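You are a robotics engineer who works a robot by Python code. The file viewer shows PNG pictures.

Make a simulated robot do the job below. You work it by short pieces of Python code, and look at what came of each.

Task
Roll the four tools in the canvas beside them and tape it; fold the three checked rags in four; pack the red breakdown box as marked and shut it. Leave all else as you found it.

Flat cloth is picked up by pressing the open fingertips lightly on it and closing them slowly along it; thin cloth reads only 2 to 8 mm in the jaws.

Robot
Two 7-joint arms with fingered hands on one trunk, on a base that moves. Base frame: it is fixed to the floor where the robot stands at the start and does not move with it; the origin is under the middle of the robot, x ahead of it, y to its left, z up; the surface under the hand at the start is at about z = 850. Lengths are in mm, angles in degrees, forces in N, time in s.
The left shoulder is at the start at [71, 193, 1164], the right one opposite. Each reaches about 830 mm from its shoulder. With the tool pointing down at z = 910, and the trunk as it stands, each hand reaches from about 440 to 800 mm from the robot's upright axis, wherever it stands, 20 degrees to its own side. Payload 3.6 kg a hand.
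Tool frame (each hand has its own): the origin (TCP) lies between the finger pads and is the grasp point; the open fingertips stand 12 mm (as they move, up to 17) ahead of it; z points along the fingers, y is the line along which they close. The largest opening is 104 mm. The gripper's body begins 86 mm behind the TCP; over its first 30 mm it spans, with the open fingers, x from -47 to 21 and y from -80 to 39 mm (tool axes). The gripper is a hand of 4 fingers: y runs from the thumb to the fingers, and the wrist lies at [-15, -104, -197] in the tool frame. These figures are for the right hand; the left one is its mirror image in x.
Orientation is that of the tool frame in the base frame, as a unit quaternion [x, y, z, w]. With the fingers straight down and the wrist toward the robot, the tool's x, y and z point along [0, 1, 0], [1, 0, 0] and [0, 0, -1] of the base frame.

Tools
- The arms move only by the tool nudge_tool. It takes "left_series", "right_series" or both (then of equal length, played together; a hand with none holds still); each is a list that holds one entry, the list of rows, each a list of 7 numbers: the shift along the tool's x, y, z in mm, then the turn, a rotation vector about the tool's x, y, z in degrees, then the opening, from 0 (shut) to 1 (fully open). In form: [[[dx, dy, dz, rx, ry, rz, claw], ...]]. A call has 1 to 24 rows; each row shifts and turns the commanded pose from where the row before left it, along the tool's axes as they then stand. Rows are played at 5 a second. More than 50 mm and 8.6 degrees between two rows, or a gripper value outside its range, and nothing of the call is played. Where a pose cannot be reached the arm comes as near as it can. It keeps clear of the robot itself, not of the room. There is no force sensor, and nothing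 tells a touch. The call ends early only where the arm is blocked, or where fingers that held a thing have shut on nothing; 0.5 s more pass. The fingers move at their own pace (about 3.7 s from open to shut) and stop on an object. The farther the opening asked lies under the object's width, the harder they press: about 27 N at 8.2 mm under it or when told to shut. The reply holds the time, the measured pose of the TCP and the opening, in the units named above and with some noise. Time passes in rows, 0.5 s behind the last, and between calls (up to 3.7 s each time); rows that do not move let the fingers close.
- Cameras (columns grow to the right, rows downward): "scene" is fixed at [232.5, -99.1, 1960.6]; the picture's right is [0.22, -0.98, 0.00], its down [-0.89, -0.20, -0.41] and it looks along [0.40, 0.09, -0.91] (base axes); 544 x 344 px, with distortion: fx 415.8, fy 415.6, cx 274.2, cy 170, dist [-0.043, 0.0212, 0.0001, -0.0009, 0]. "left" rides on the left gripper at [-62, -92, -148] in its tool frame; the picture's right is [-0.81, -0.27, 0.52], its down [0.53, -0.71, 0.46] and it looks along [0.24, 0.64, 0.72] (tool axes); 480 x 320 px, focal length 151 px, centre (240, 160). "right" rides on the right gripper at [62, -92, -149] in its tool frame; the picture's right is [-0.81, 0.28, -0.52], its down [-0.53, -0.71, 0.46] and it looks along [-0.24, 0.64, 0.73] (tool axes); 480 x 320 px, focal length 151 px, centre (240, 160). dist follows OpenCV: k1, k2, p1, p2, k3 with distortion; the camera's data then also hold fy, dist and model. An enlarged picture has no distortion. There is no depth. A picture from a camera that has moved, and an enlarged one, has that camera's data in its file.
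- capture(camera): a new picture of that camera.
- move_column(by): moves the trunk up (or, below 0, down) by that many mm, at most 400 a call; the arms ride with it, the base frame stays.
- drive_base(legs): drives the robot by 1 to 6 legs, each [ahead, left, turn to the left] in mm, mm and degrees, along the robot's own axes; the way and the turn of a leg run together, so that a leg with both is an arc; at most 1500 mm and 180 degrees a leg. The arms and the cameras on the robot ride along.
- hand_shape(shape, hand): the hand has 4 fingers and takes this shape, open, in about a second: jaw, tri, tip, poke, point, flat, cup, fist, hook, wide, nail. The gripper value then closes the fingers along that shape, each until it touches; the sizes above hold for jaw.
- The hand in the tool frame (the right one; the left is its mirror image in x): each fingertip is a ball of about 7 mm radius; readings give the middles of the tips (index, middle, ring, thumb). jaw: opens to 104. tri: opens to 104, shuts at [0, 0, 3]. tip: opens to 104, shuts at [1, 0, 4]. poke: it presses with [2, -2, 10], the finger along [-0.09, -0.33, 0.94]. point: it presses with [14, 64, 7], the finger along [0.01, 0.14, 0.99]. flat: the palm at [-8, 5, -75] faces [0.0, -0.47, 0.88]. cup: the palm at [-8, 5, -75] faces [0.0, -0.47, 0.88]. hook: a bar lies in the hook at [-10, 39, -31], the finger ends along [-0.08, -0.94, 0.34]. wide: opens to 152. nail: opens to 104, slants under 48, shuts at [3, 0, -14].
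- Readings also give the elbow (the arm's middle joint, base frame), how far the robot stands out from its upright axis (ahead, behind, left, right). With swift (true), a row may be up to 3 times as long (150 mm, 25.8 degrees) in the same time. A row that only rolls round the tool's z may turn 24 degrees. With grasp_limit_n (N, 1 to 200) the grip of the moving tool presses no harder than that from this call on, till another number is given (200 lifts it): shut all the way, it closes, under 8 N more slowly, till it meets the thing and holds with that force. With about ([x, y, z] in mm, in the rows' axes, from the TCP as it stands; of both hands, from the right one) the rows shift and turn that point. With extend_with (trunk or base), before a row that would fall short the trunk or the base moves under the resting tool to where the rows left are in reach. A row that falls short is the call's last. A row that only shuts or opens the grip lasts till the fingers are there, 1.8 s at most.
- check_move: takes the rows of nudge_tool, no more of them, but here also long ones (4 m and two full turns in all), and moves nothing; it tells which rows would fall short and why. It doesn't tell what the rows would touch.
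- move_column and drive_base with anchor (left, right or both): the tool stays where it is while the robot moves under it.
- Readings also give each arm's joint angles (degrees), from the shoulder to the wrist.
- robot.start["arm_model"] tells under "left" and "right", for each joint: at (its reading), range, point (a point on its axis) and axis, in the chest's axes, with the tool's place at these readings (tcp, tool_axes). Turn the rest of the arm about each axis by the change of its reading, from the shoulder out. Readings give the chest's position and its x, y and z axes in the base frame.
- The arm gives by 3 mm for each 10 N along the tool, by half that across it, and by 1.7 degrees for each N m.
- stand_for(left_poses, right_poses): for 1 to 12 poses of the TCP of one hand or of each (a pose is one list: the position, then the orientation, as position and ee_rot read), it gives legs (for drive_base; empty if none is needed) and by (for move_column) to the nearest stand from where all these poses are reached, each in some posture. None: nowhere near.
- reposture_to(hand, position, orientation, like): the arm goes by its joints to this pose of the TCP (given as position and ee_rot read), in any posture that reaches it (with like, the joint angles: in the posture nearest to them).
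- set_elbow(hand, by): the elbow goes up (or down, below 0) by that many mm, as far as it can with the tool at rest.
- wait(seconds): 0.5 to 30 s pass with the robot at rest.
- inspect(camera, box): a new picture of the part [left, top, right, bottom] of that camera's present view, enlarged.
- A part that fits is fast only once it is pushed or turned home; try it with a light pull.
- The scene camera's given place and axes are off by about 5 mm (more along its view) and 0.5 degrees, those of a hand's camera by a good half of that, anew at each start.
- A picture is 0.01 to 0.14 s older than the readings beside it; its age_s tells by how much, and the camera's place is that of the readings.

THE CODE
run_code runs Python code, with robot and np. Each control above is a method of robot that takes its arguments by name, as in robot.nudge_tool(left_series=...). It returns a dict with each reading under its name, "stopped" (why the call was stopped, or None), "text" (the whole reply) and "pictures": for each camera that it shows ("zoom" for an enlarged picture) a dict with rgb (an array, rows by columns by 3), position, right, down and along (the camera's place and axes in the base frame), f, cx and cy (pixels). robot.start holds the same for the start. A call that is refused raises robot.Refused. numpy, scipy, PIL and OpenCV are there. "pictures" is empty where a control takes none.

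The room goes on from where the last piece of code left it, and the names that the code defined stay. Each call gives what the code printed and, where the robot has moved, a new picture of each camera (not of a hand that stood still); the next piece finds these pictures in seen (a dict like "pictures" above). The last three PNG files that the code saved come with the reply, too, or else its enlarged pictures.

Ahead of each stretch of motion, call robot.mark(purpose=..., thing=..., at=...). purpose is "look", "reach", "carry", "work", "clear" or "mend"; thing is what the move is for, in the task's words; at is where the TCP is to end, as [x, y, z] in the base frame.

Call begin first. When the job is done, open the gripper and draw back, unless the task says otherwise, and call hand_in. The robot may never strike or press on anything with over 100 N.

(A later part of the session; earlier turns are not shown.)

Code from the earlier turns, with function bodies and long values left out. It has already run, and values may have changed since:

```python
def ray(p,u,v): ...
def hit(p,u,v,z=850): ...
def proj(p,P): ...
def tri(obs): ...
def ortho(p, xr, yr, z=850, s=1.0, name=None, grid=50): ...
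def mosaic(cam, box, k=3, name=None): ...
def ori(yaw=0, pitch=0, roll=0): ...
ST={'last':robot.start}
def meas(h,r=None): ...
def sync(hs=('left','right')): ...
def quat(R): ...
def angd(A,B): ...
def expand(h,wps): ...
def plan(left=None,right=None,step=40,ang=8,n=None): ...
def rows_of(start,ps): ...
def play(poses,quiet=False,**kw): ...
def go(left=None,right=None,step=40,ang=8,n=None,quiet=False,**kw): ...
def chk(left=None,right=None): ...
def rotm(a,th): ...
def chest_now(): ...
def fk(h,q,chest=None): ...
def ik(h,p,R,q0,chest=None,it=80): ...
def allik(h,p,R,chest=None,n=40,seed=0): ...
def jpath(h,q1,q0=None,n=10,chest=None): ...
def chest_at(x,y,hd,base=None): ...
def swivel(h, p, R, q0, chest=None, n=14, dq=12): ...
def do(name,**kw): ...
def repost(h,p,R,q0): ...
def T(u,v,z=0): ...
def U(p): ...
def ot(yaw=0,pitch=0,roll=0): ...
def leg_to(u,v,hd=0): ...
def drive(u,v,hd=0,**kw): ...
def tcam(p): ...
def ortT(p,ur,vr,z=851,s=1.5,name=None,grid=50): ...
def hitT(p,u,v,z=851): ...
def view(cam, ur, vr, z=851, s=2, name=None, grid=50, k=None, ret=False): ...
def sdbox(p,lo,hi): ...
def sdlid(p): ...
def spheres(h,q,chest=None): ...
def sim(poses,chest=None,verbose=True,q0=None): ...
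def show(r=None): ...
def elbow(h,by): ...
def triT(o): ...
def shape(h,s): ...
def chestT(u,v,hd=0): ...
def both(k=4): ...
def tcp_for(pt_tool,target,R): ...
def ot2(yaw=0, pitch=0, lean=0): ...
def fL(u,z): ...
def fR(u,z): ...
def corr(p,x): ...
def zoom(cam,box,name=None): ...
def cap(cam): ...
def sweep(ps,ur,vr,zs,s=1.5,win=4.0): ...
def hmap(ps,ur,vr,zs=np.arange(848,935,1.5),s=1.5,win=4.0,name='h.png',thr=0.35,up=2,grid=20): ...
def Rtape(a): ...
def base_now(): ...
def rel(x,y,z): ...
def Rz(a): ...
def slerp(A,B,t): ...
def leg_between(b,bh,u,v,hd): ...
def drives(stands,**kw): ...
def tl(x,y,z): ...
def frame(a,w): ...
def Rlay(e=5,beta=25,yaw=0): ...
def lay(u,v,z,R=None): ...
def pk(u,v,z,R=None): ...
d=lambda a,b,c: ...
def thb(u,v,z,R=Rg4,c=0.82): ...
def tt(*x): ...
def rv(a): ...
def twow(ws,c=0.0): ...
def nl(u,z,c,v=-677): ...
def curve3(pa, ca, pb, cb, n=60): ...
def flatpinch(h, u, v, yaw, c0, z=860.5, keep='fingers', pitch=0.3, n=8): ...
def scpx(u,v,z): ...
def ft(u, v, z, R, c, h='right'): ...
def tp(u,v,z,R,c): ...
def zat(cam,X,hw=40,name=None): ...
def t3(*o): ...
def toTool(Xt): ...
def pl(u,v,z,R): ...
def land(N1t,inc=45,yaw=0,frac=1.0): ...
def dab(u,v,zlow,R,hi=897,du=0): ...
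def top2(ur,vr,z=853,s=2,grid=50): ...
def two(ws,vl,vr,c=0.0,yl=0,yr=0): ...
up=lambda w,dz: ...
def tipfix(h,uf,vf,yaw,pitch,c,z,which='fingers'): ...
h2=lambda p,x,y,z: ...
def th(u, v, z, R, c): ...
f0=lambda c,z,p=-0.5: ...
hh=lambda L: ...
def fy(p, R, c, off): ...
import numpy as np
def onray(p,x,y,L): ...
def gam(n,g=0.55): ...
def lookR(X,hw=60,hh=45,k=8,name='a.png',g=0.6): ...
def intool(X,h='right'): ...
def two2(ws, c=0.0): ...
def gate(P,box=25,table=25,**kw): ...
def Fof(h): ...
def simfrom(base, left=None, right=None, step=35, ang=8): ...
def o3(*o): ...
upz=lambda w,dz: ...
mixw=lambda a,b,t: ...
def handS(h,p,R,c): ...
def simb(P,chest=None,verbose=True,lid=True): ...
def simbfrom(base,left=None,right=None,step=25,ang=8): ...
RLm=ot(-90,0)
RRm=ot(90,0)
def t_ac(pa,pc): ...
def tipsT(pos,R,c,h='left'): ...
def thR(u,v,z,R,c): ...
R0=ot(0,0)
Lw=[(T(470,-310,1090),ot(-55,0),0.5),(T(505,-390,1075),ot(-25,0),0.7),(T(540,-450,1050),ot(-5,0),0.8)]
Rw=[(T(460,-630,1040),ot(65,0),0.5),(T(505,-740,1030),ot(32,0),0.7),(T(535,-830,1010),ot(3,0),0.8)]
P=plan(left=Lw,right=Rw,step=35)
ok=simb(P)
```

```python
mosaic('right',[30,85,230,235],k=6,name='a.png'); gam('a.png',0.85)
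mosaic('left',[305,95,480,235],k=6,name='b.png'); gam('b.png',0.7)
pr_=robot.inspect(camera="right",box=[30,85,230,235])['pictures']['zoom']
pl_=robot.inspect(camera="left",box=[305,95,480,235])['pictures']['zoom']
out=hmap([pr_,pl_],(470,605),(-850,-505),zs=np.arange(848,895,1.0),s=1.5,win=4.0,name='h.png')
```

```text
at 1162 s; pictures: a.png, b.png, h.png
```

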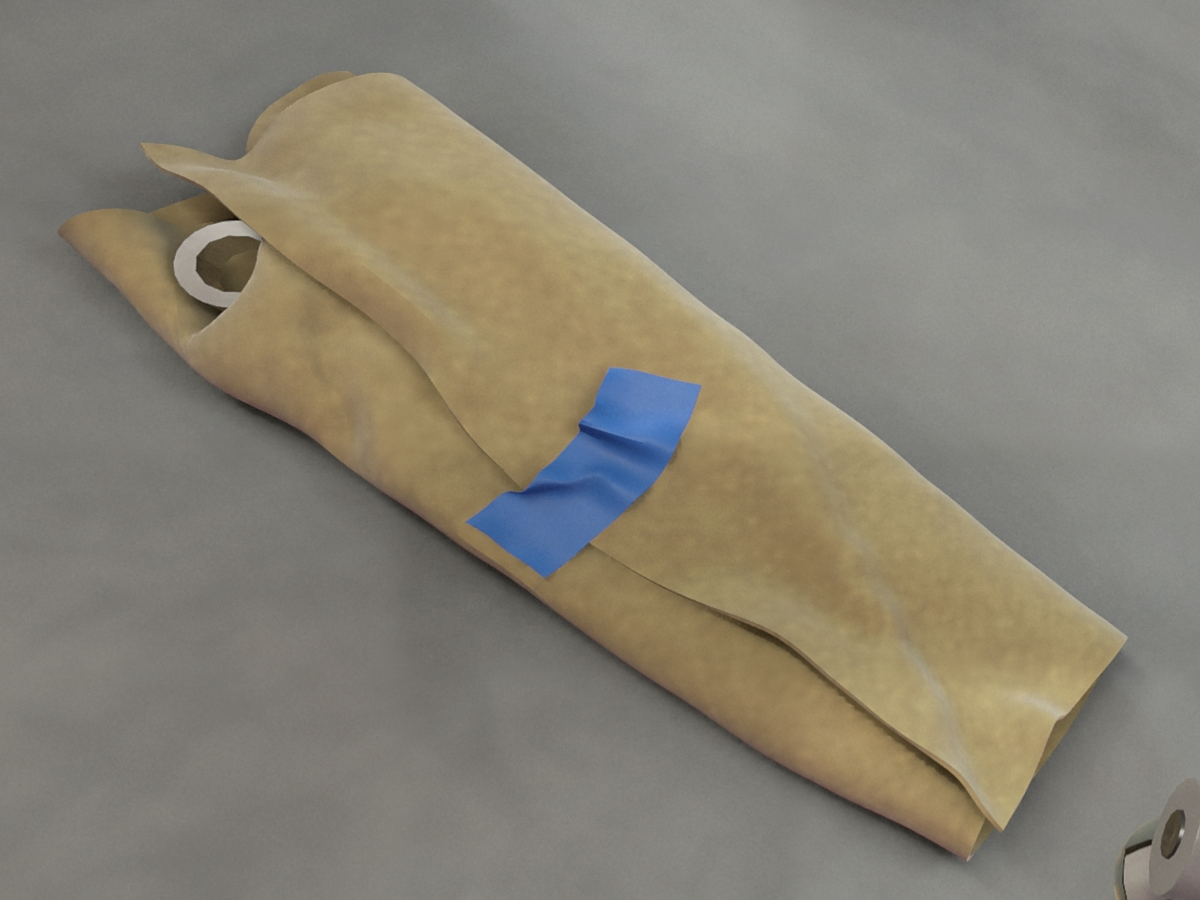

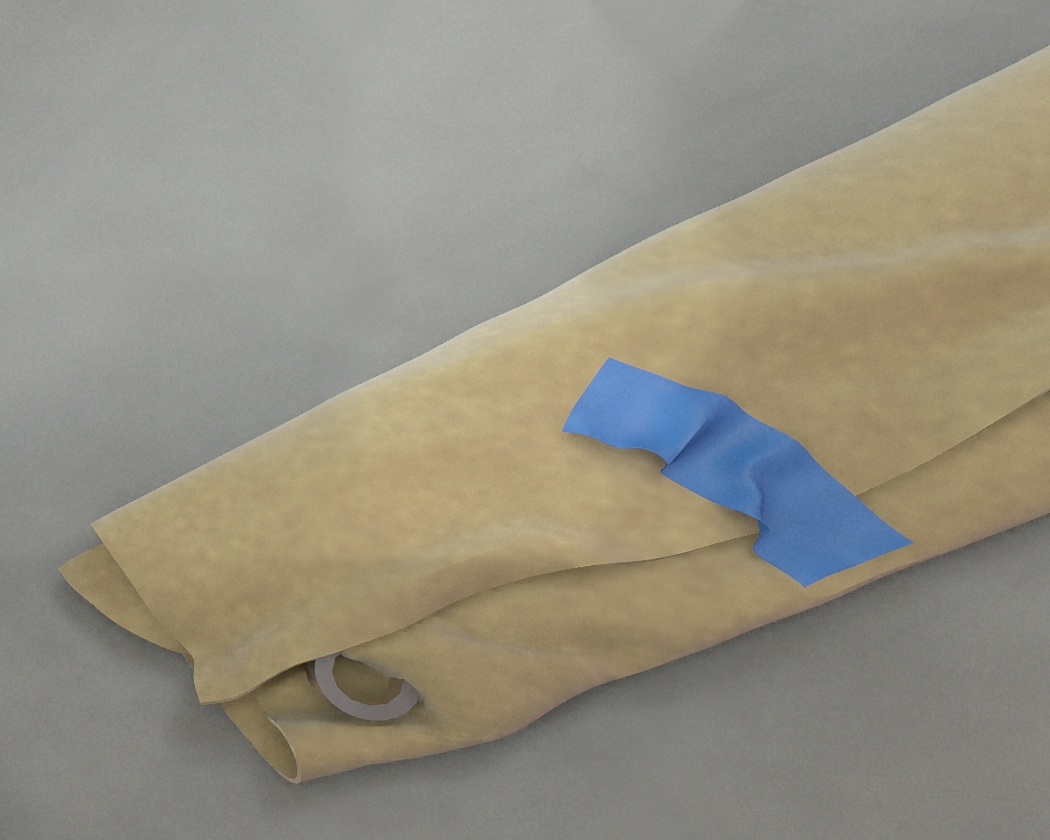

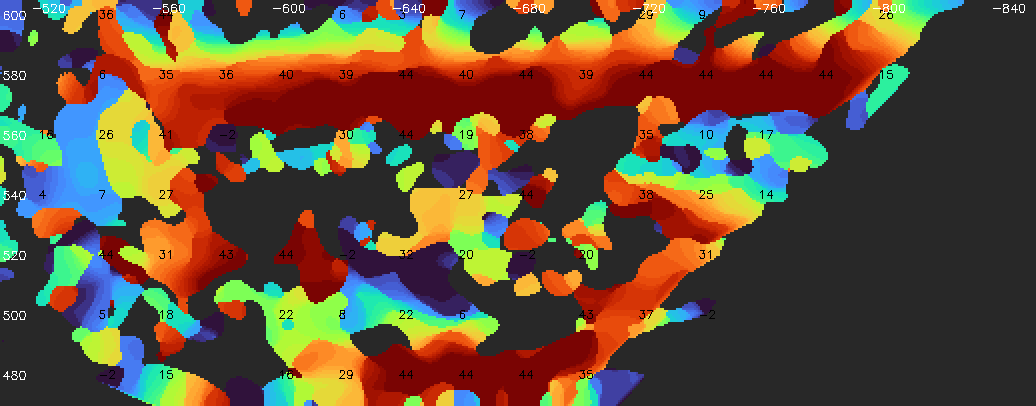

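```python
cR=robot.capture(camera="right")['pictures']['right']; cL=robot.capture(camera="left")['pictures']['left']
def tr(a,b): 
    X,e=triT([(cR,30+a[0]/6,85+a[1]/6),(cL,305+b[0]/6,95+b[1]/6)]); return np.round(X,1),np.round(e,1)
for nm,a,b in [('nearL',(60,232),(297,780)),('flapL',(143,145),(200,702)),('farL',(390,74),(92,524)),('inner',(345,71),(60,569)),('ring',(222,263),(367,672)),('t1',(610,368),(563,431)),('t2',(700,386),(608,358)),('t3',(468,522),(805,586)),('t4',(545,577),(912,543))]:
    print(nm,*tr(a,b))
RL=ot2(3,0,-5); RR=ot2(3,0,5)
gl=T(536,-614,863); gr=T(543.5,-770,863)
print(tipsT(gl,RL,1.0,'left').round(1).tolist()); print(tipsT(gr,RR,1.0,'right').round(1).tolist())
P=plan(left=[(T(538,-580,990),RL,1.0),(gl+[0,0,45],RL,1.0),(gl,RL,1.0),(gl+[0,0,200],RL,0.1)],right=[(T(543,-790,975),RR,1.0),(gr+[0,0,45],RR,1.0),(gr,RR,1.0),(gr+[0,0,200],RR,0.1)],step=35)
print(simb(P))
for uu in (618,624):
  for pit in (0,6):
    A=ot2(0,pit,-5); B=ot2(0,pit,5)
    print(uu,pit,simbfrom((87,-205,0),left=[(T(540,-128,1070),A,0.1),(T(uu,-128,1050),A,0.1),(T(uu,-128,900),A,0.1),(T(uu,-128,900),A,0.35),(T(uu,-128,1000),A,0.35)],right=[(T(540,-284,1070),B,0.1),(T(uu,-284,1050),B,0.1),(T(uu,-284,900),B,0.1),(T(uu,-284,900),B,0.35),(T(uu,-284,1000),B,0.35)]))
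```

```text
nearL [ 489.2 -553.7  864.1] [1.9 1.9]
flapL [ 515.  -542.9  870.8] [2. 2.]
farL [ 575.  -544.9  872.9] [0.8 0.8]
inner [ 571.2 -529.1  860.3] [1.9 1.9]
ring [ 505.3 -583.4  873.8] [0.6 0.6]
t1 [ 544.  -659.9  879.3] [2.1 2.1]
t2 [ 556.  -679.7  882.4] [1.9 1.9]
t3 [ 492.2 -672.5  871.8] [2.2 2.2]
t4 [ 493.4 -695.2  870.3] [2.2 2.2]
[[595.0, -608.2, 860.5], [591.7, -591.7, 858.1], [589.2, -574.6, 860.6], [477.3, -626.2, 861.0]]
[[600.0, -752.0, 860.5], [603.4, -768.5, 858.1], [607.9, -785.3, 860.6], [484.7, -781.9, 861.0]]
left rows 16 fail None {'front': (45, 'forearm', 9), 'right': (37, 'forearm', 9)} q [ 117.   37.  -68.  130.   64. -109.   96.] elb [ 422. -328. 1169.]
right rows 16 fail None {} q [118.  48. -69. 129.  70. -88.  69.] elb [  385. -1092.  1173.]
arm-arm 22 OK
True
left rows 22 fail None {'rear': (10, 'pip', 17), 'div': (4, 'thip', 17), 'lid': (16, 'pip', 18)} q [112.  39. -76. 116.  53. -92.  83.] elb [ 417.  157. 1141.]
right rows 22 fail None {'rear': (5, 'pip', 17), 'right': (51, 'tip', 0), 'div': (4, 'thip', 17), 'lid': (12, 'pip', 18)} q [112.  43. -76. 115.  59. -80.  65.] elb [ 403. -591. 1141.]
arm-arm 21 OK
618 0 True
left rows 22 fail None {'rear': (15, 'pip', 18), 'div': (-1, 'thb', 17), 'lid': (20, 'pip', 18)} q [111.  39. -78. 120.  46. -92.  86.] elb [ 414.  161. 1137.]
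right rows 22 fail None {'rear': (10, 'pip', 18), 'right': (52, 'tip', 0), 'div': (0, 'thb', 17), 'lid': (15, 'pip', 18)} q [110.  45. -76. 120.  51. -77.  68.] elb [ 395. -600. 1135.]
arm-arm 21 NOT OK
618 6 False
left rows 22 fail None {'rear': (4, 'pip', 17), 'div': (9, 'thb', 17), 'lid': (10, 'pip', 18)} q [112.  38. -76. 115.  53. -91.  82.] elb [ 418.  155. 1141.]
right rows 22 fail None {'rear': (-1, 'pip', 17), 'right': (51, 'tip', 0), 'div': (10, 'thb', 17), 'lid': (7, 'pip', 18)} q [112.  42. -76. 114.  59. -79.  64.] elb [ 404. -589. 1141.]
arm-arm 21 NOT OK
624 0 False
left rows 22 fail None {'rear': (9, 'pip', 18), 'div': (4, 'thb', 17), 'lid': (14, 'pip', 18)} q [111.  39. -78. 119.  46. -92.  85.] elb [ 415.  159. 1137.]
right rows 22 fail None {'rear': (4, 'pip', 18), 'right': (52, 'tip', 0), 'div': (5, 'thb', 17), 'lid': (9, 'pip', 18)} q [110.  44. -76. 119.  52. -77.  67.] elb [ 396. -598. 1135.]
arm-arm 21 OK
624 6 True
at 1162 s; pictures: none, as the robot has not moved
```

```python
import types
def gnames(f,seen=None):
    s=set(f.__code__.co_names)
    for c in f.__code__.co_consts:
        if isinstance(c,types.CodeType): s|=set(c.co_names)
    return s
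G=globals()
used={}
for n in ['ot','ot2','T','U','d','plan','play','go','sim','simb','simfrom','simbfrom','gate','drive','do','shape','ft','th','upz','pk','pl','view','mosaic','hitT','triT','meas','sync','show','chestT']:
    for g in gnames(G[n]):
        if g in G and not callable(G[g]) and not isinstance(G[g],types.ModuleType): used.setdefault(g,[]).append(n)
print(used)
R0=np.array([[0,1,0],[1,0,0],[0,0,-1]],float)
print(np.abs(ot(90,0)-RRm).max(), np.abs(ot(-90,0)-RLm).max())
RL=ot2(3,0,-5); RR=ot2(3,0,5)
print(tipsT(gl,RL,1.0,'left').round(1).tolist()); print(tipsT(gr,RR,1.0,'right').round(1).tolist())
```

```text
{'TH': ['ot', 'ot2', 'simfrom', 'simbfrom', 'drive', 'show', 'chestT'], 'R0': ['ot2'], 'Rt': ['T', 'U', 'sim', 'simb'], 'ST': ['play', 'sim', 'simb', 'simfrom', 'simbfrom', 'do', 'shape', 'meas', 'show'], 'CMD': ['play', 'simfrom', 'simbfrom', 'drive', 'shape', 'sync', 'show'], 'robot': ['play', 'do', 'shape', 'view'], 'LID': ['sim'], 'r_': ['simb'], 'WALLS': ['simb'], 'Rpk': ['pk'], 'tipk': ['pk'], 'tipkL': ['pl']}
0.0 0.0
[[595.2, -617.1, 860.5], [594.4, -600.3, 858.1], [594.5, -583.0, 860.6], [476.1, -617.3, 861.0]]
[[602.1, -760.7, 860.5], [603.0, -777.5, 858.1], [604.9, -794.7, 860.6], [483.6, -773.0, 861.0]]
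at 1162 s; pictures: none, as the robot has not moved
```

```python
RL=ot2(0,0,-5); RR=ot2(6,0,5)
gl=T(536,-614,863); gr=T(543.5,-770,863)
print(tipsT(gl,RL,1.0,'left').round(1).tolist()); print(tipsT(gr,RR,1.0,'right').round(1).tolist())
P=plan(left=[(T(538,-580,990),RL,1.0),(gl+[0,0,45],RL,1.0),(gl,RL,1.0),(gl+[0,0,200],RL,0.1)],right=[(T(543,-790,975),RR,1.0),(gr+[0,0,45],RR,1.0),(gr,RR,1.0),(gr+[0,0,200],RR,0.1)],step=35)
print(simb(P))
for uu,pit,zz in ((620,0,900),(622,4,900),(620,0,885)):
    A=ot2(-3,pit,-5); B=ot2(3,pit,5)
    print(uu,pit,zz,simbfrom((87,-205,0),left=[(T(540,-128,1070),A,0.1),(T(uu,-128,1050),A,0.1),(T(uu,-128,zz),A,0.1),(T(uu,-128,zz),A,0.35),(T(uu,-128,1000),A,0.35)],right=[(T(540,-284,1070),B,0.1),(T(uu,-284,1050),B,0.1),(T(uu,-284,zz),B,0.1),(T(uu,-284,zz),B,0.35),(T(uu,-284,1000),B,0.35)]))
```

```text
[[595.0, -620.2, 860.5], [595.0, -603.4, 858.1], [596.0, -586.1, 860.6], [476.0, -614.2, 861.0]]
[[601.5, -757.6, 860.5], [603.3, -774.4, 858.1], [606.1, -791.5, 860.6], [483.8, -776.1, 861.0]]
left rows 16 fail None {'front': (41, 'forearm', 9), 'right': (41, 'forearm', 9)} q [ 117.   41.  -67.  131.   66. -100.   84.] elb [ 409. -308. 1168.]
right rows 16 fail None {} q [119.  46. -69. 130.  68. -92.  75.] elb [  392. -1085.  1173.]
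arm-arm 28 OK
True
left rows 22 fail None {'rear': (7, 'pip', 18), 'div': (6, 'thip', 17), 'lid': (13, 'pip', 18)} q [111.  42. -74. 115.  56. -84.  70.] elb [ 407.  171. 1136.]
right rows 22 fail None {'rear': (7, 'pip', 18), 'right': (51, 'tip', 0), 'div': (6, 'thip', 17), 'lid': (13, 'pip', 18)} q [112.  41. -77. 115.  57. -83.  71.] elb [ 408. -584. 1143.]
arm-arm 28 OK
620 0 900 True
left rows 22 fail None {'rear': (7, 'pip', 17), 'div': (4, 'thb', 17), 'lid': (13, 'pip', 18)} q [110.  43. -75. 118.  51. -83.  72.] elb [ 403.  175. 1133.]
right rows 22 fail None {'rear': (7, 'pip', 17), 'right': (51, 'tip', 0), 'div': (4, 'thb', 17), 'lid': (13, 'pip', 18)} q [112.  42. -77. 118.  52. -82.  73.] elb [ 404. -589. 1139.]
arm-arm 29 OK
622 4 900 True
left rows 24 fail None {'rear': (7, 'pip', 20), 'left': (54, 'forearm', 18), 'div': (3, 'thb', 18), 'lid': (12, 'pip', 20)} q [111.  42. -74. 115.  56. -84.  70.] elb [ 407.  171. 1136.]
right rows 24 fail None {'rear': (7, 'pip', 20), 'right': (51, 'tip', 0), 'div': (3, 'thb', 18), 'lid': (12, 'pip', 20)} q [112.  41. -77. 115.  57. -83.  71.] elb [ 408. -584. 1143.]
arm-arm 28 NOT OK
620 0 885 False
at 1162 s; pictures: none, as the robot has not moved
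```

```python
robot.mark(purpose="reach",thing="tool roll",at=[float(x) for x in gr])
P=plan(left=[(T(538,-570,1000),RL,1.0),(gl+[0,0,70],RL,1.0),(gl+[0,0,32],RL,1.0)],right=[(T(543,-800,980),RR,1.0),(gr+[0,0,70],RR,1.0),(gr+[0,0,32],RR,1.0)],step=30)
if simb(P): play(P,quiet=True)
show()
both(4)
```

```text
left rows 10 fail None {} q [ 98.  44. -84. 132.  37. -87.  88.] elb [ 385. -296. 1080.]
right rows 10 fail None {} q [ 99.  49. -84. 131.  39. -79.  80.] elb [  372. -1093.  1088.]
arm-arm 28 OK
left uv [ 535.87 -613.63  894.4 ] err [-0.13  0.37 -0.6 ] 0.3 w 101.0 q [ 98  44 -84 132  37 -87  88] elb [ 386.07 -296.06 1080.  ]
right uv [ 544.  -769.8  894.5] err [ 0.5  0.2 -0.5] 0.3 w 96.6 q [100  49 -85 131  40 -78  80] elb [  372.6  -1094.02  1091.  ]
t 1165.0 base [  87.44 -683.76] 0.1 chest [ 138.62 -685.74 1171.6 ] stopped None
at 1174 s; pictures: scene, right, left, z1.png, z2.png
```

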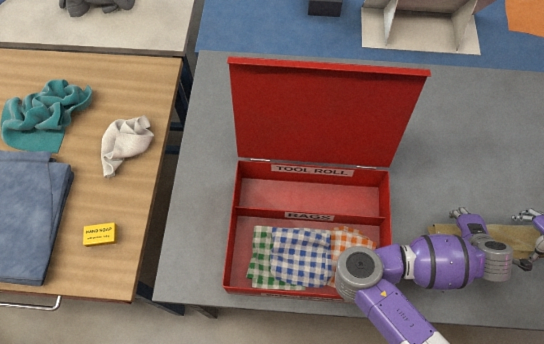

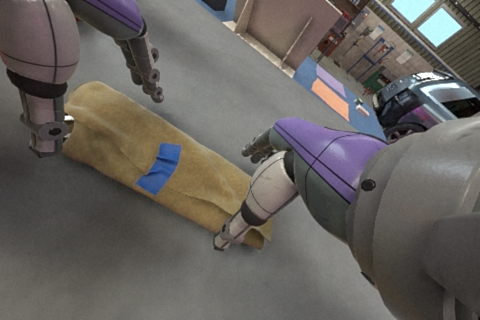

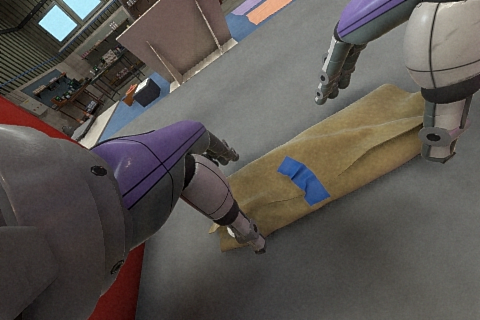

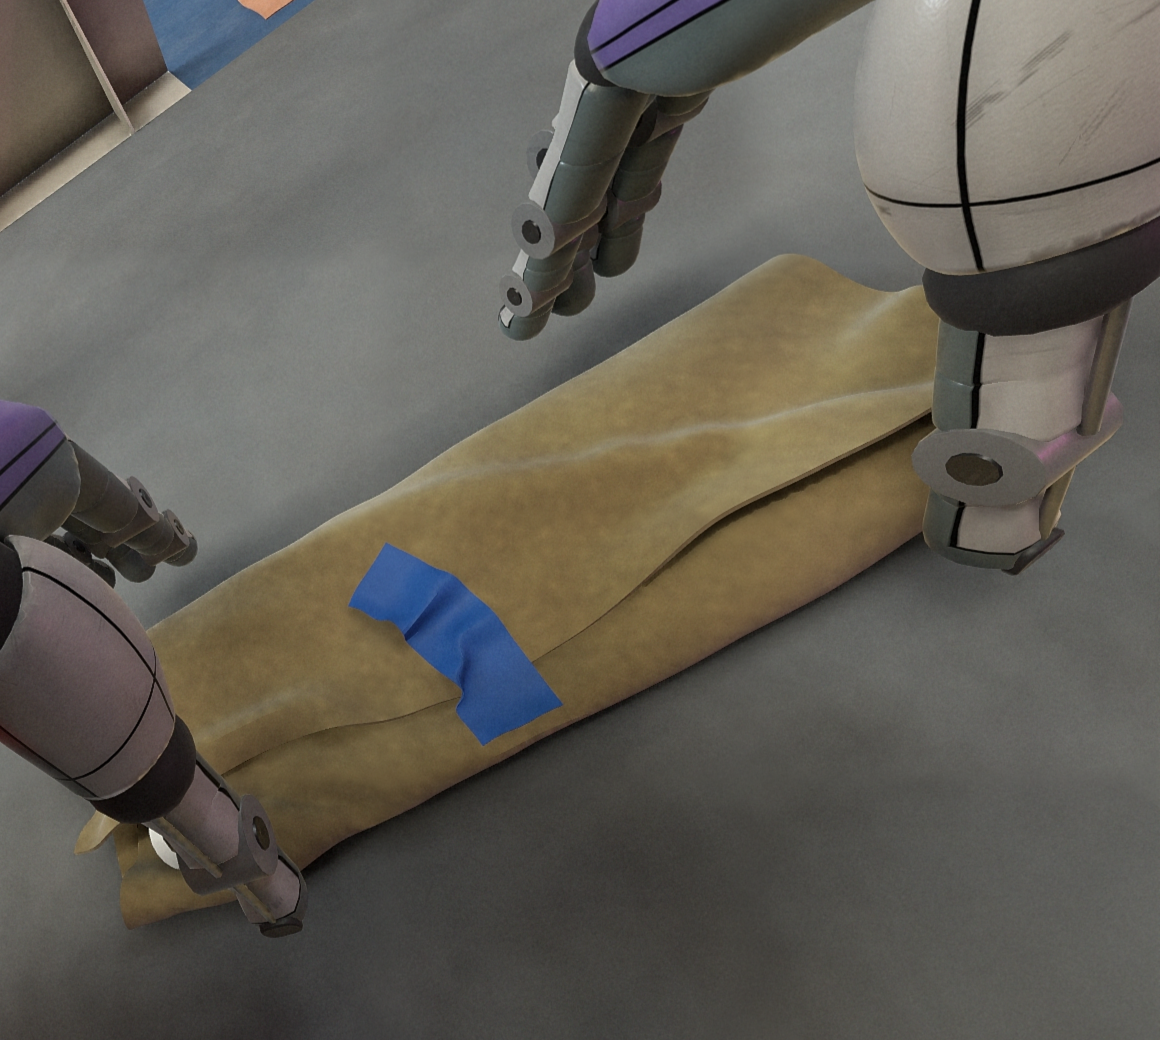

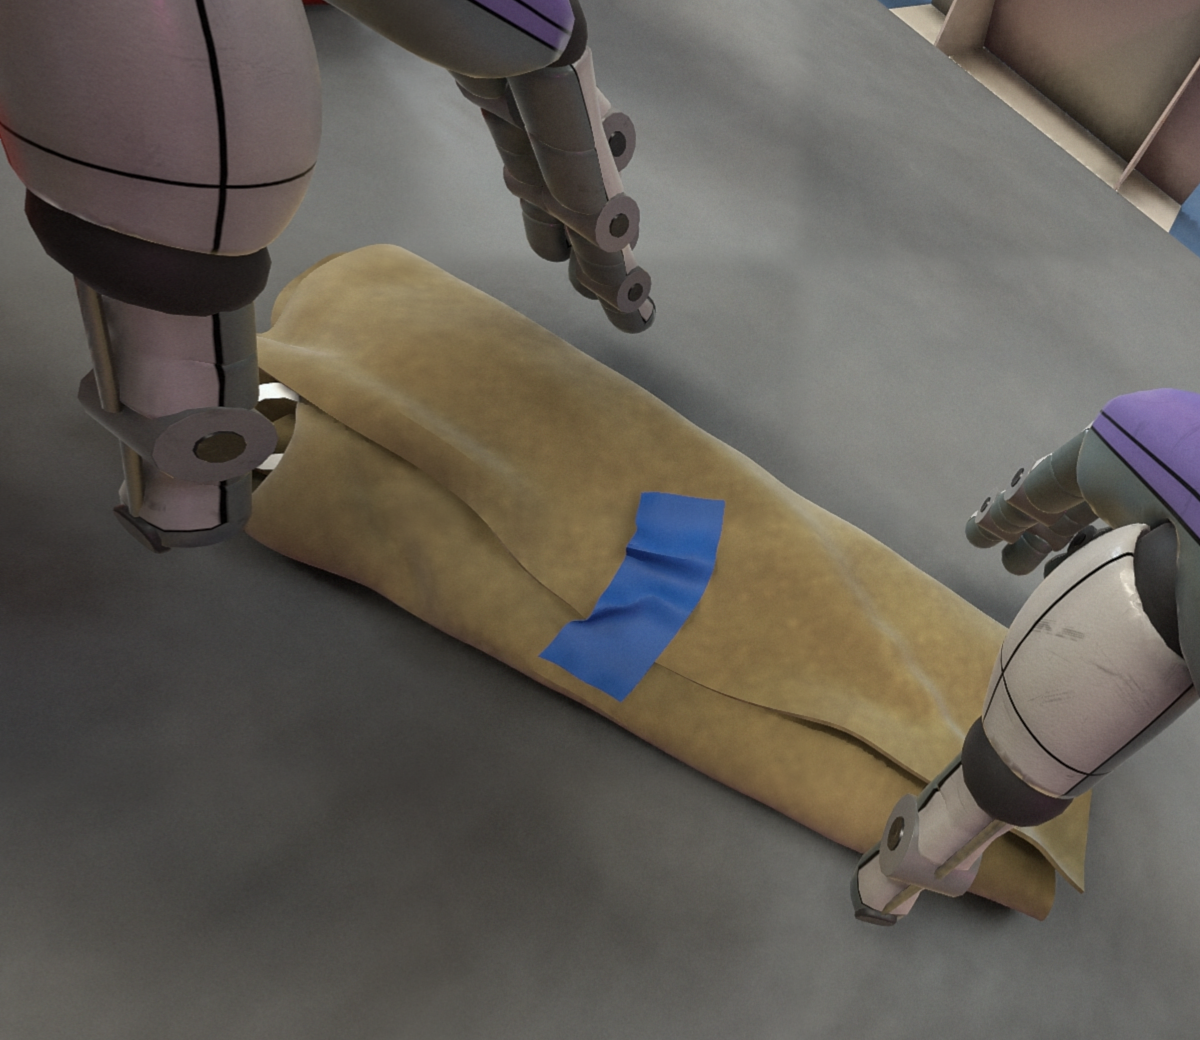

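```python
view('right',(465,615),(-720,-560),z=862,s=5,name='a.png',grid=10,k=5)
view('left',(465,615),(-830,-670),z=862,s=5,name='b.png',grid=10,k=5); gam('b.png',0.7)
```

```text
at 1183 s; pictures: a.png, b.png
```

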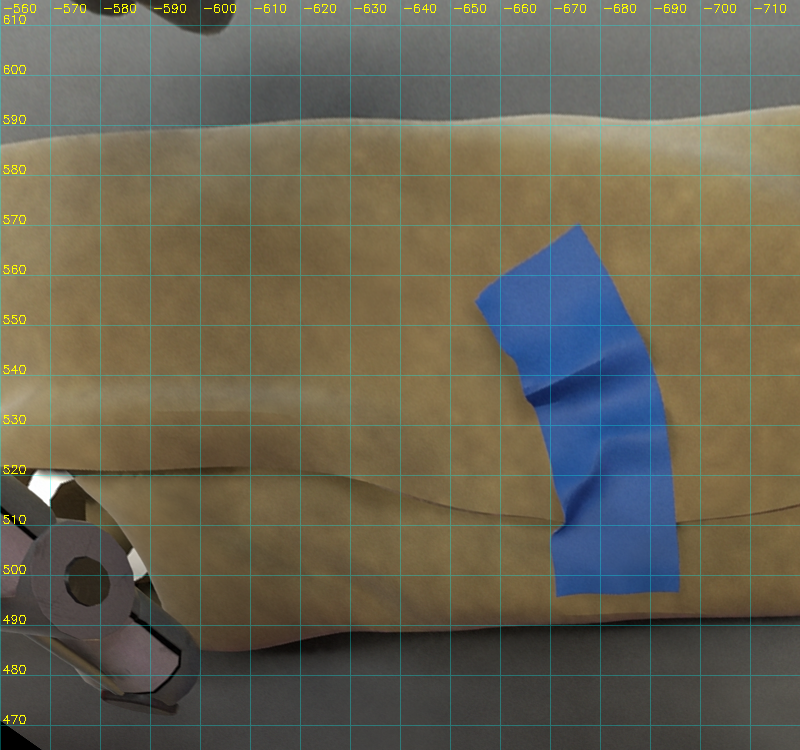

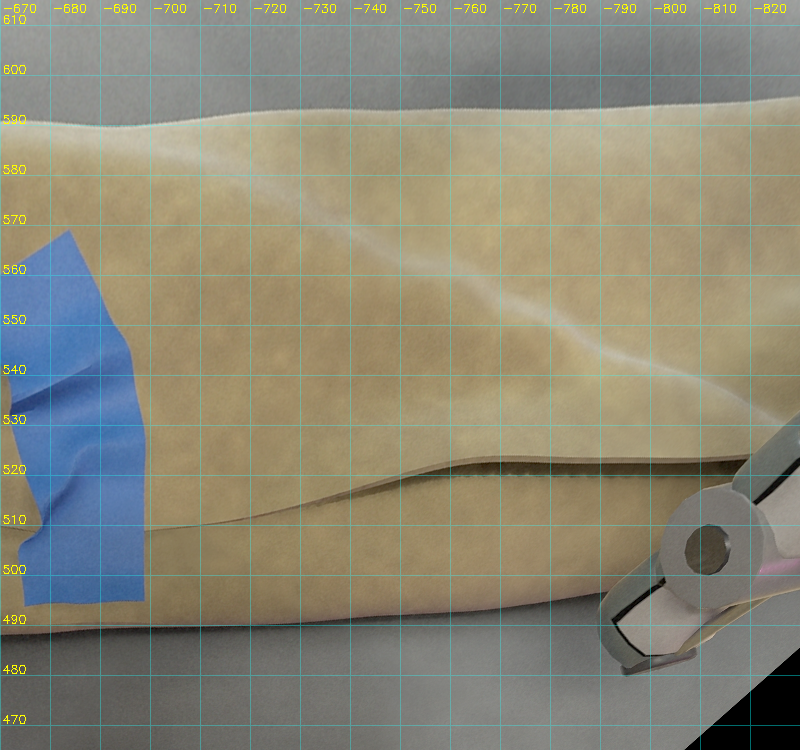

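```python
gl=T(535.5,-614,862.5); gr=T(541.5,-770,862.5)
cs=[0.96,0.92,0.88,0.84,0.80,0.76,0.72,0.68]
P=plan(left=[(gl+[0,0,15],RL,1.0),(gl,RL,1.0)]+[(gl,RL,c) for c in cs],right=[(gr+[0,0,15],RR,1.0),(gr,RR,1.0)]+[(gr,RR,c) for c in cs],step=20)
if simb(P): play(P,quiet=True,grasp_limit_n=11)
show(); print(ST['last']['left_fingertips'],ST['last']['right_fingertips'])
both(4)
```

```text
left rows 10 fail None {'front': (42, 'forearm', 9), 'right': (41, 'forearm', 1)} q [ 95.  44. -87. 130.  32. -84.  89.] elb [ 381. -297. 1065.]
right rows 10 fail None {} q [ 96.  48. -87. 129.  34. -76.  81.] elb [  368. -1093.  1075.]
arm-arm 28 OK
left uv [ 535.77 -613.62  862.7 ] err [0.27 0.38 0.2 ] 0.3 w 65.7 q [ 94  44 -86 130  31 -84  89] elb [ 379.84 -297.14 1063.  ]
right uv [ 542.25 -770.04  863.2 ] err [ 0.75 -0.04  0.7 ] 0.2 w 83.2 q [ 95  48 -86 129  34 -76  81] elb [  366.66 -1093.12  1074.  ]
t 1187.7 base [  87.44 -683.76] 0.1 chest [ 138.52 -685.72 1171.6 ] stopped None
[[-5.6, 41.0, 4.7], [10.8, 40.8, 3.9], [27.0, 37.1, -0.1], [0.2, -40.7, 2.7]] [[5.5, 43.2, 6.1], [-10.9, 47.9, 3.6], [-29.0, 46.7, 0.0], [2.0, -37.6, 5.9]]
at 1189 s; pictures: scene, right, left, z1.png, z2.png
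```

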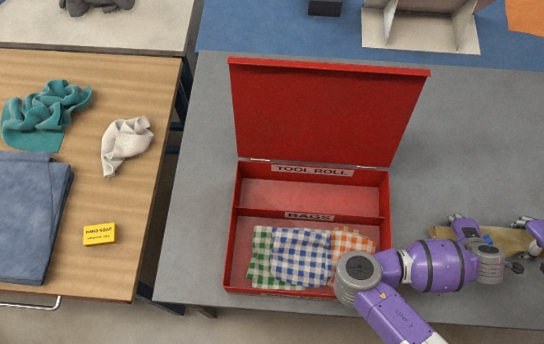

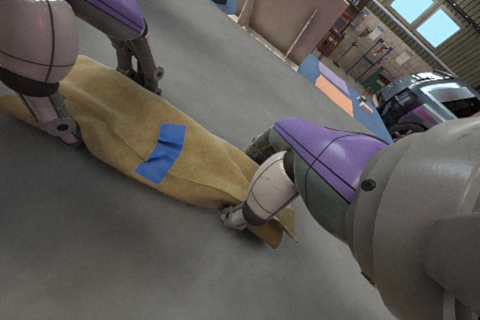

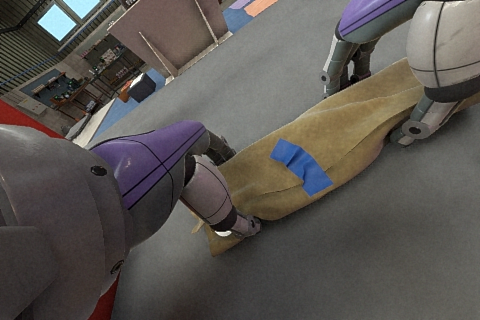

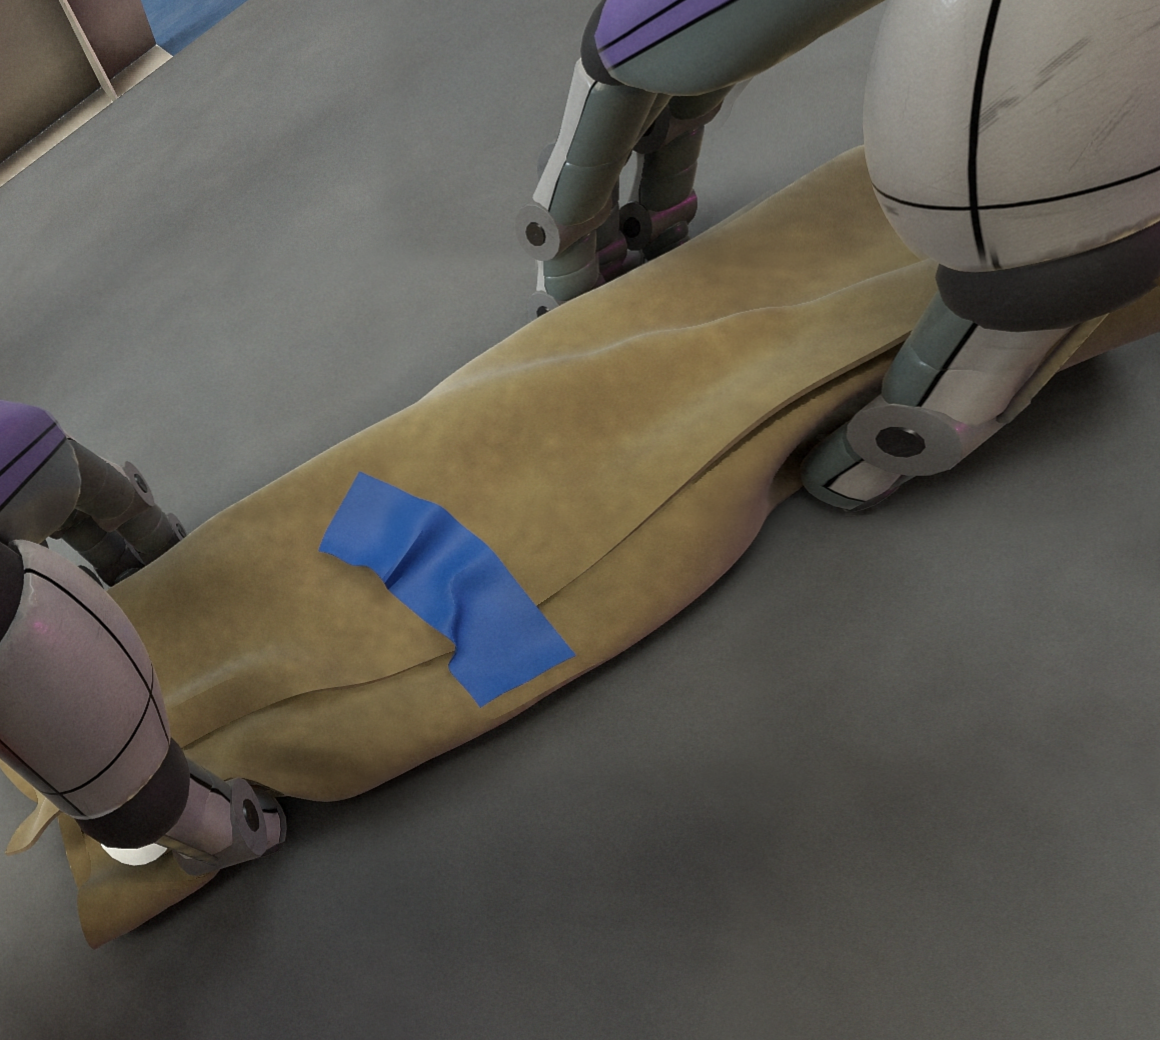

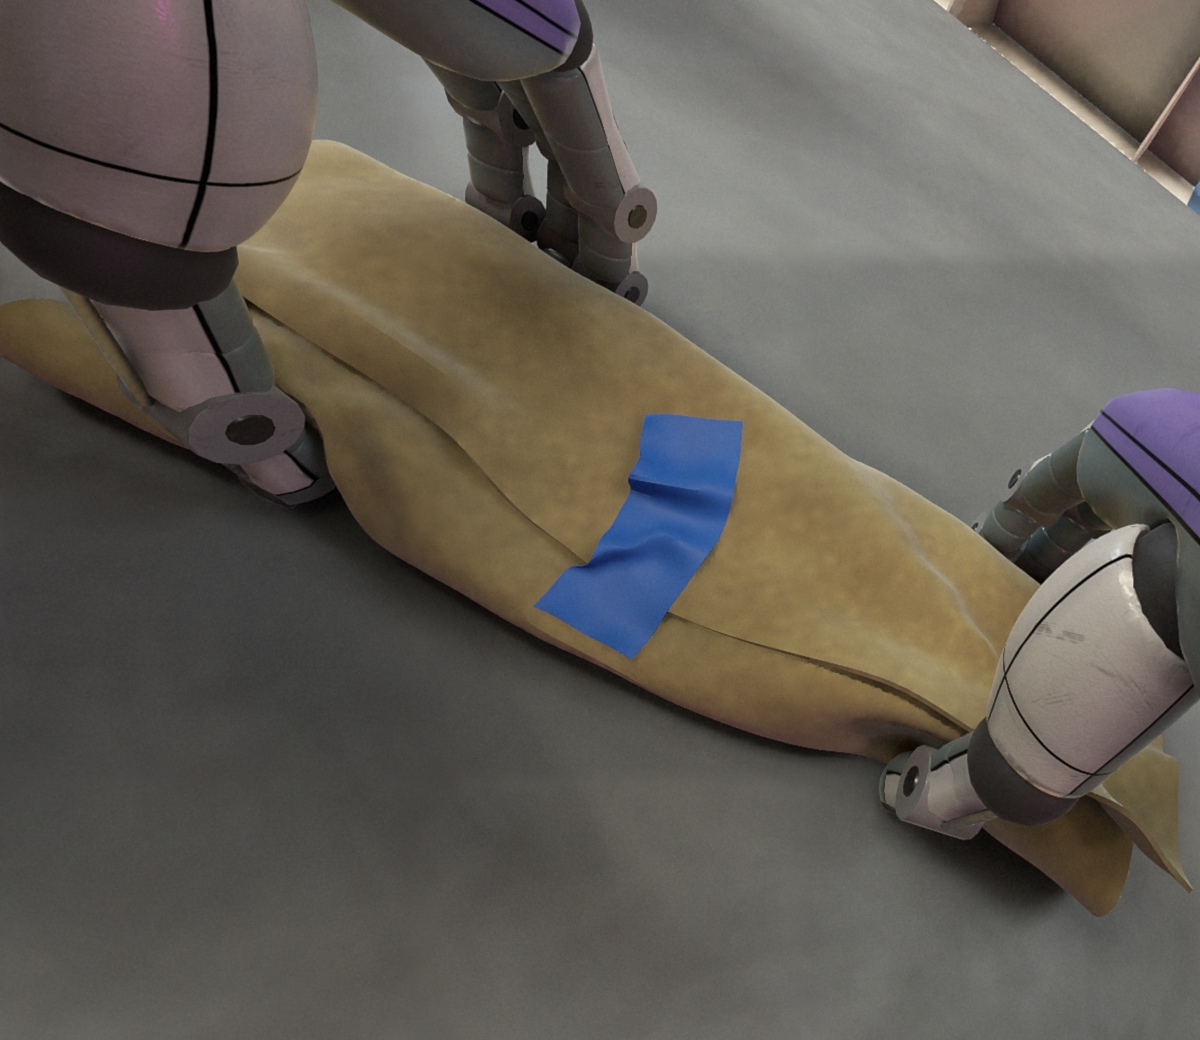

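```python
cs=[0.64,0.60,0.56,0.52,0.48,0.44,0.40,0.36]
P=plan(left=[(gl,RL,c) for c in cs],right=[(gr,RR,c) for c in cs],step=20)
play(P,quiet=True,grasp_limit_n=11)
show(); print(ST['last']['left_fingertips'],ST['last']['right_fingertips'])
both(4)
```

```text
left uv [ 535.33 -613.85  862.8 ] err [-0.17  0.15  0.3 ] 0.4 w 32.3 q [ 94  44 -86 130  31 -84  89] elb [ 379.84 -297.14 1063.  ]
right uv [ 542.18 -769.83  862.  ] err [ 0.68  0.17 -0.5 ] 0.2 w 34.4 q [ 95  48 -86 129  34 -76  81] elb [  366.81 -1092.13  1073.  ]
t 1193.5 base [  87.44 -683.76] 0.1 chest [ 138.5  -685.82 1171.6 ] stopped None
[[-6.6, 22.7, 3.9], [10.5, 22.4, 2.7], [27.8, 20.5, 0.6], [-1.2, -21.6, 1.4]] [[6.1, 21.9, 2.3], [-11.1, 25.0, 3.3], [-28.2, 22.9, 0.5], [0.9, -16.0, 0.6]]
at 1194 s; pictures: scene, right, left, z1.png, z2.png
```

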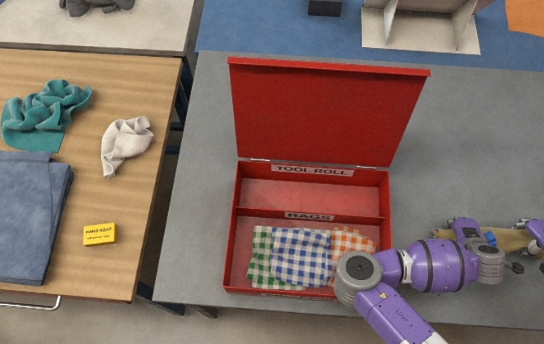

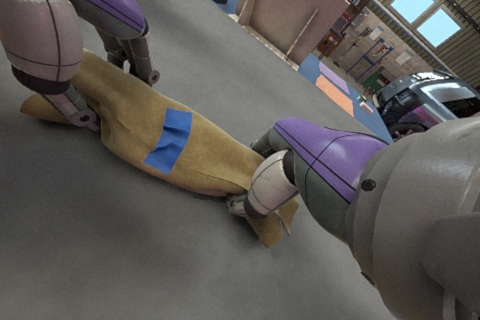

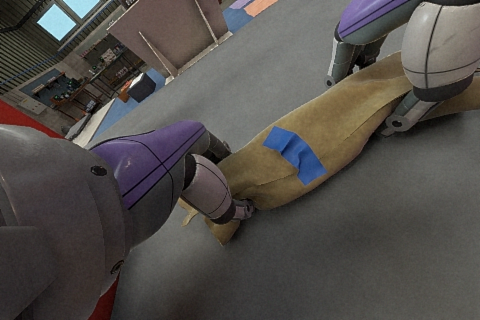

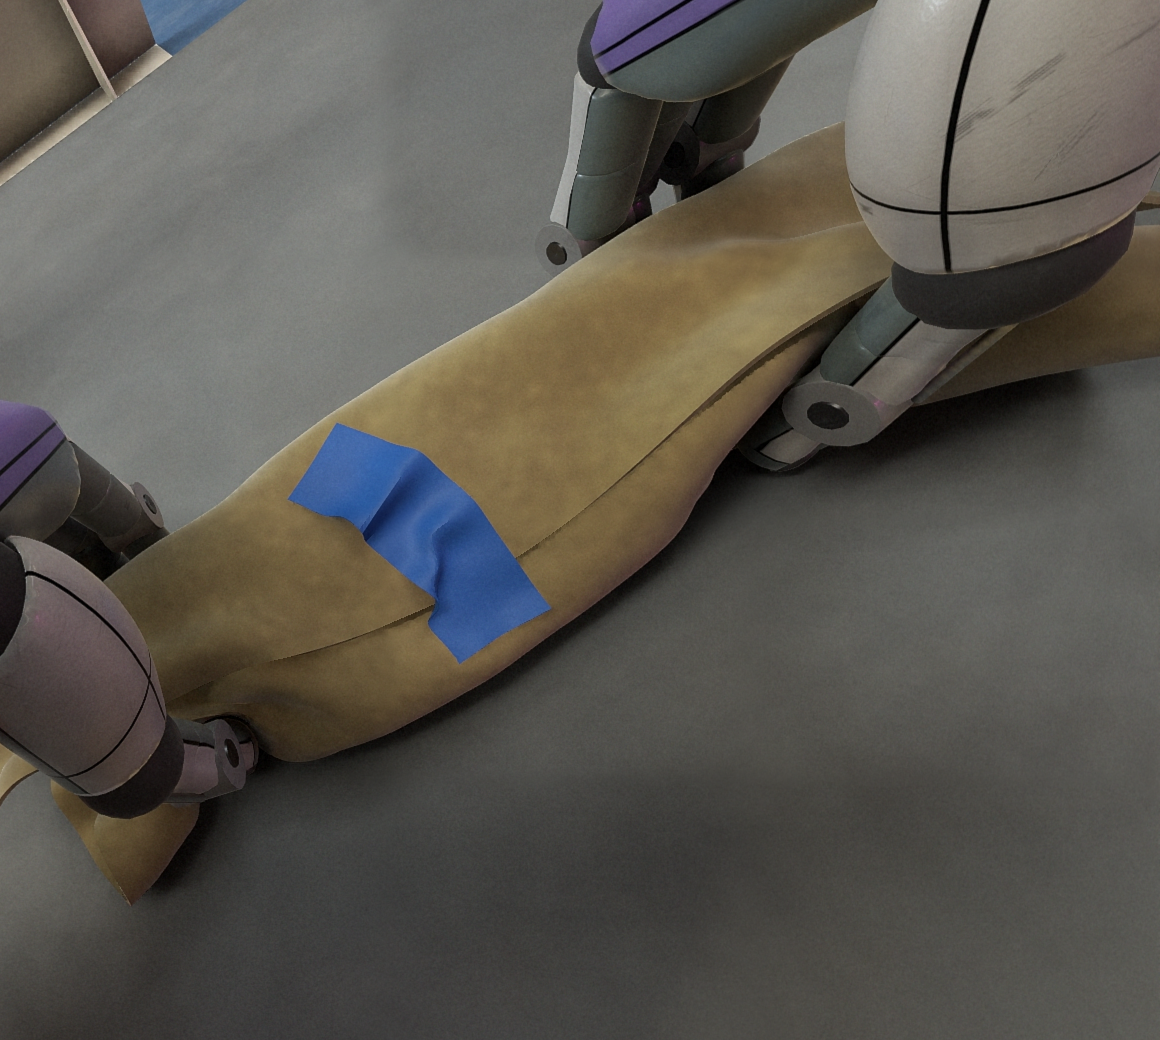

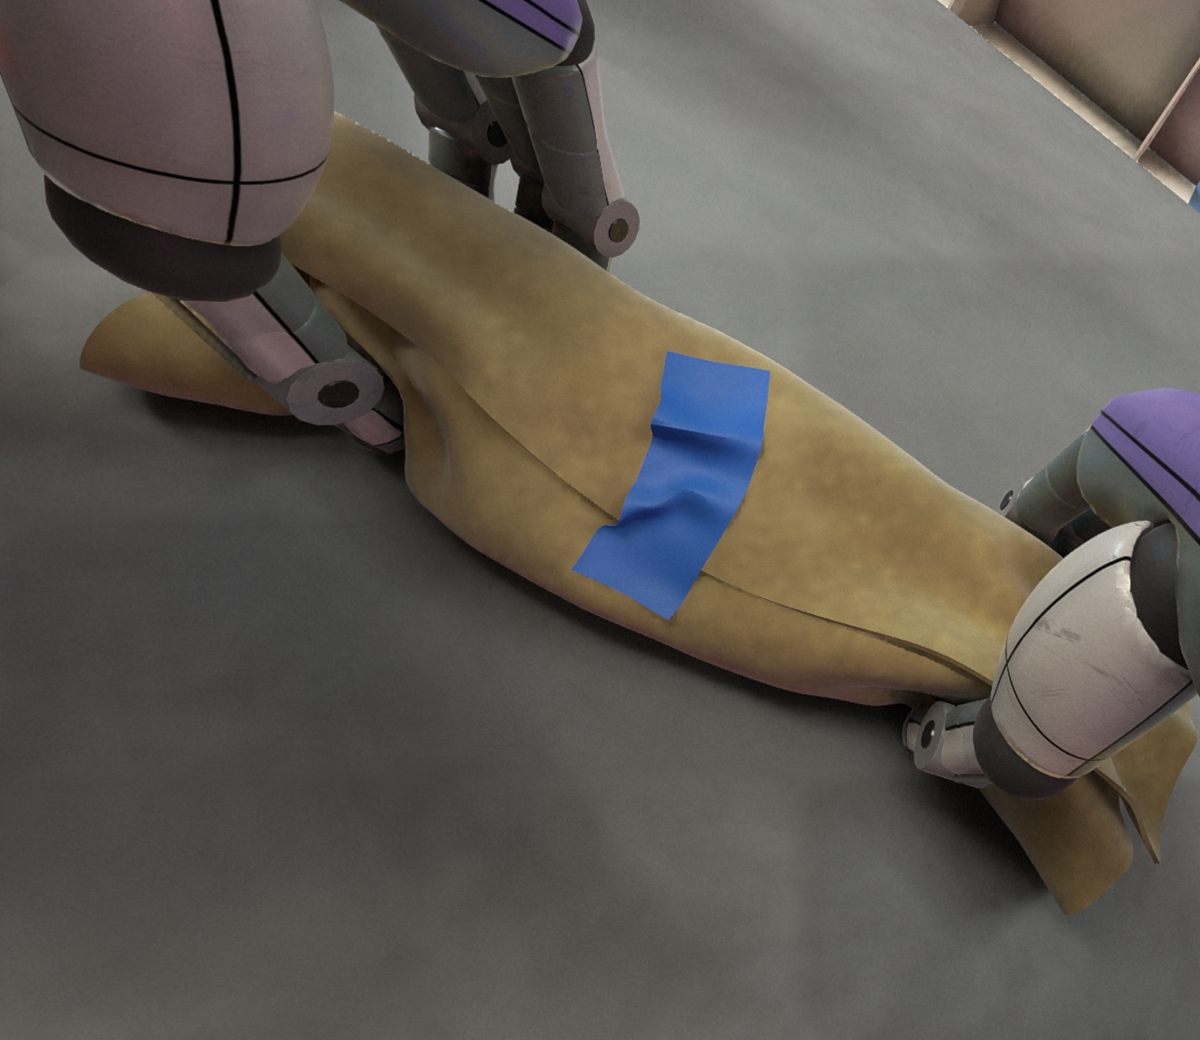

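```python
cs=[0.32,0.28,0.24,0.20,0.16,0.12,0.12,0.12]
P=plan(left=[(gl,RL,c) for c in cs],right=[(gr,RR,c) for c in cs],step=20)
play(P,quiet=True,grasp_limit_n=11)
show(); print(ST['last']['left_fingertips'],ST['last']['right_fingertips'])
both(4)
```

```text
left uv [ 535.44 -613.77  862.2 ] err [-0.06  0.23 -0.3 ] 0.4 w 20.8 q [ 94  44 -86 130  31 -84  89] elb [ 379.84 -297.14 1063.  ]
right uv [ 542.18 -769.83  862.4 ] err [ 0.68  0.17 -0.1 ] 0.2 w 20.4 q [ 95  48 -86 129  34 -76  81] elb [  366.81 -1092.13  1073.  ]
t 1196.7 base [  87.42 -683.86] 0.1 chest [ 138.6  -685.84 1171.6 ] stopped None
[[-5.7, 16.8, 3.1], [11.2, 15.1, 2.5], [28.2, 14.0, 2.1], [-1.3, -10.4, 1.7]] [[6.0, 16.6, 4.0], [-11.1, 16.8, 3.2], [-28.4, 15.1, 1.2], [3.0, -14.7, 1.9]]
at 1197 s; pictures: scene, right, left, z1.png, z2.png
```

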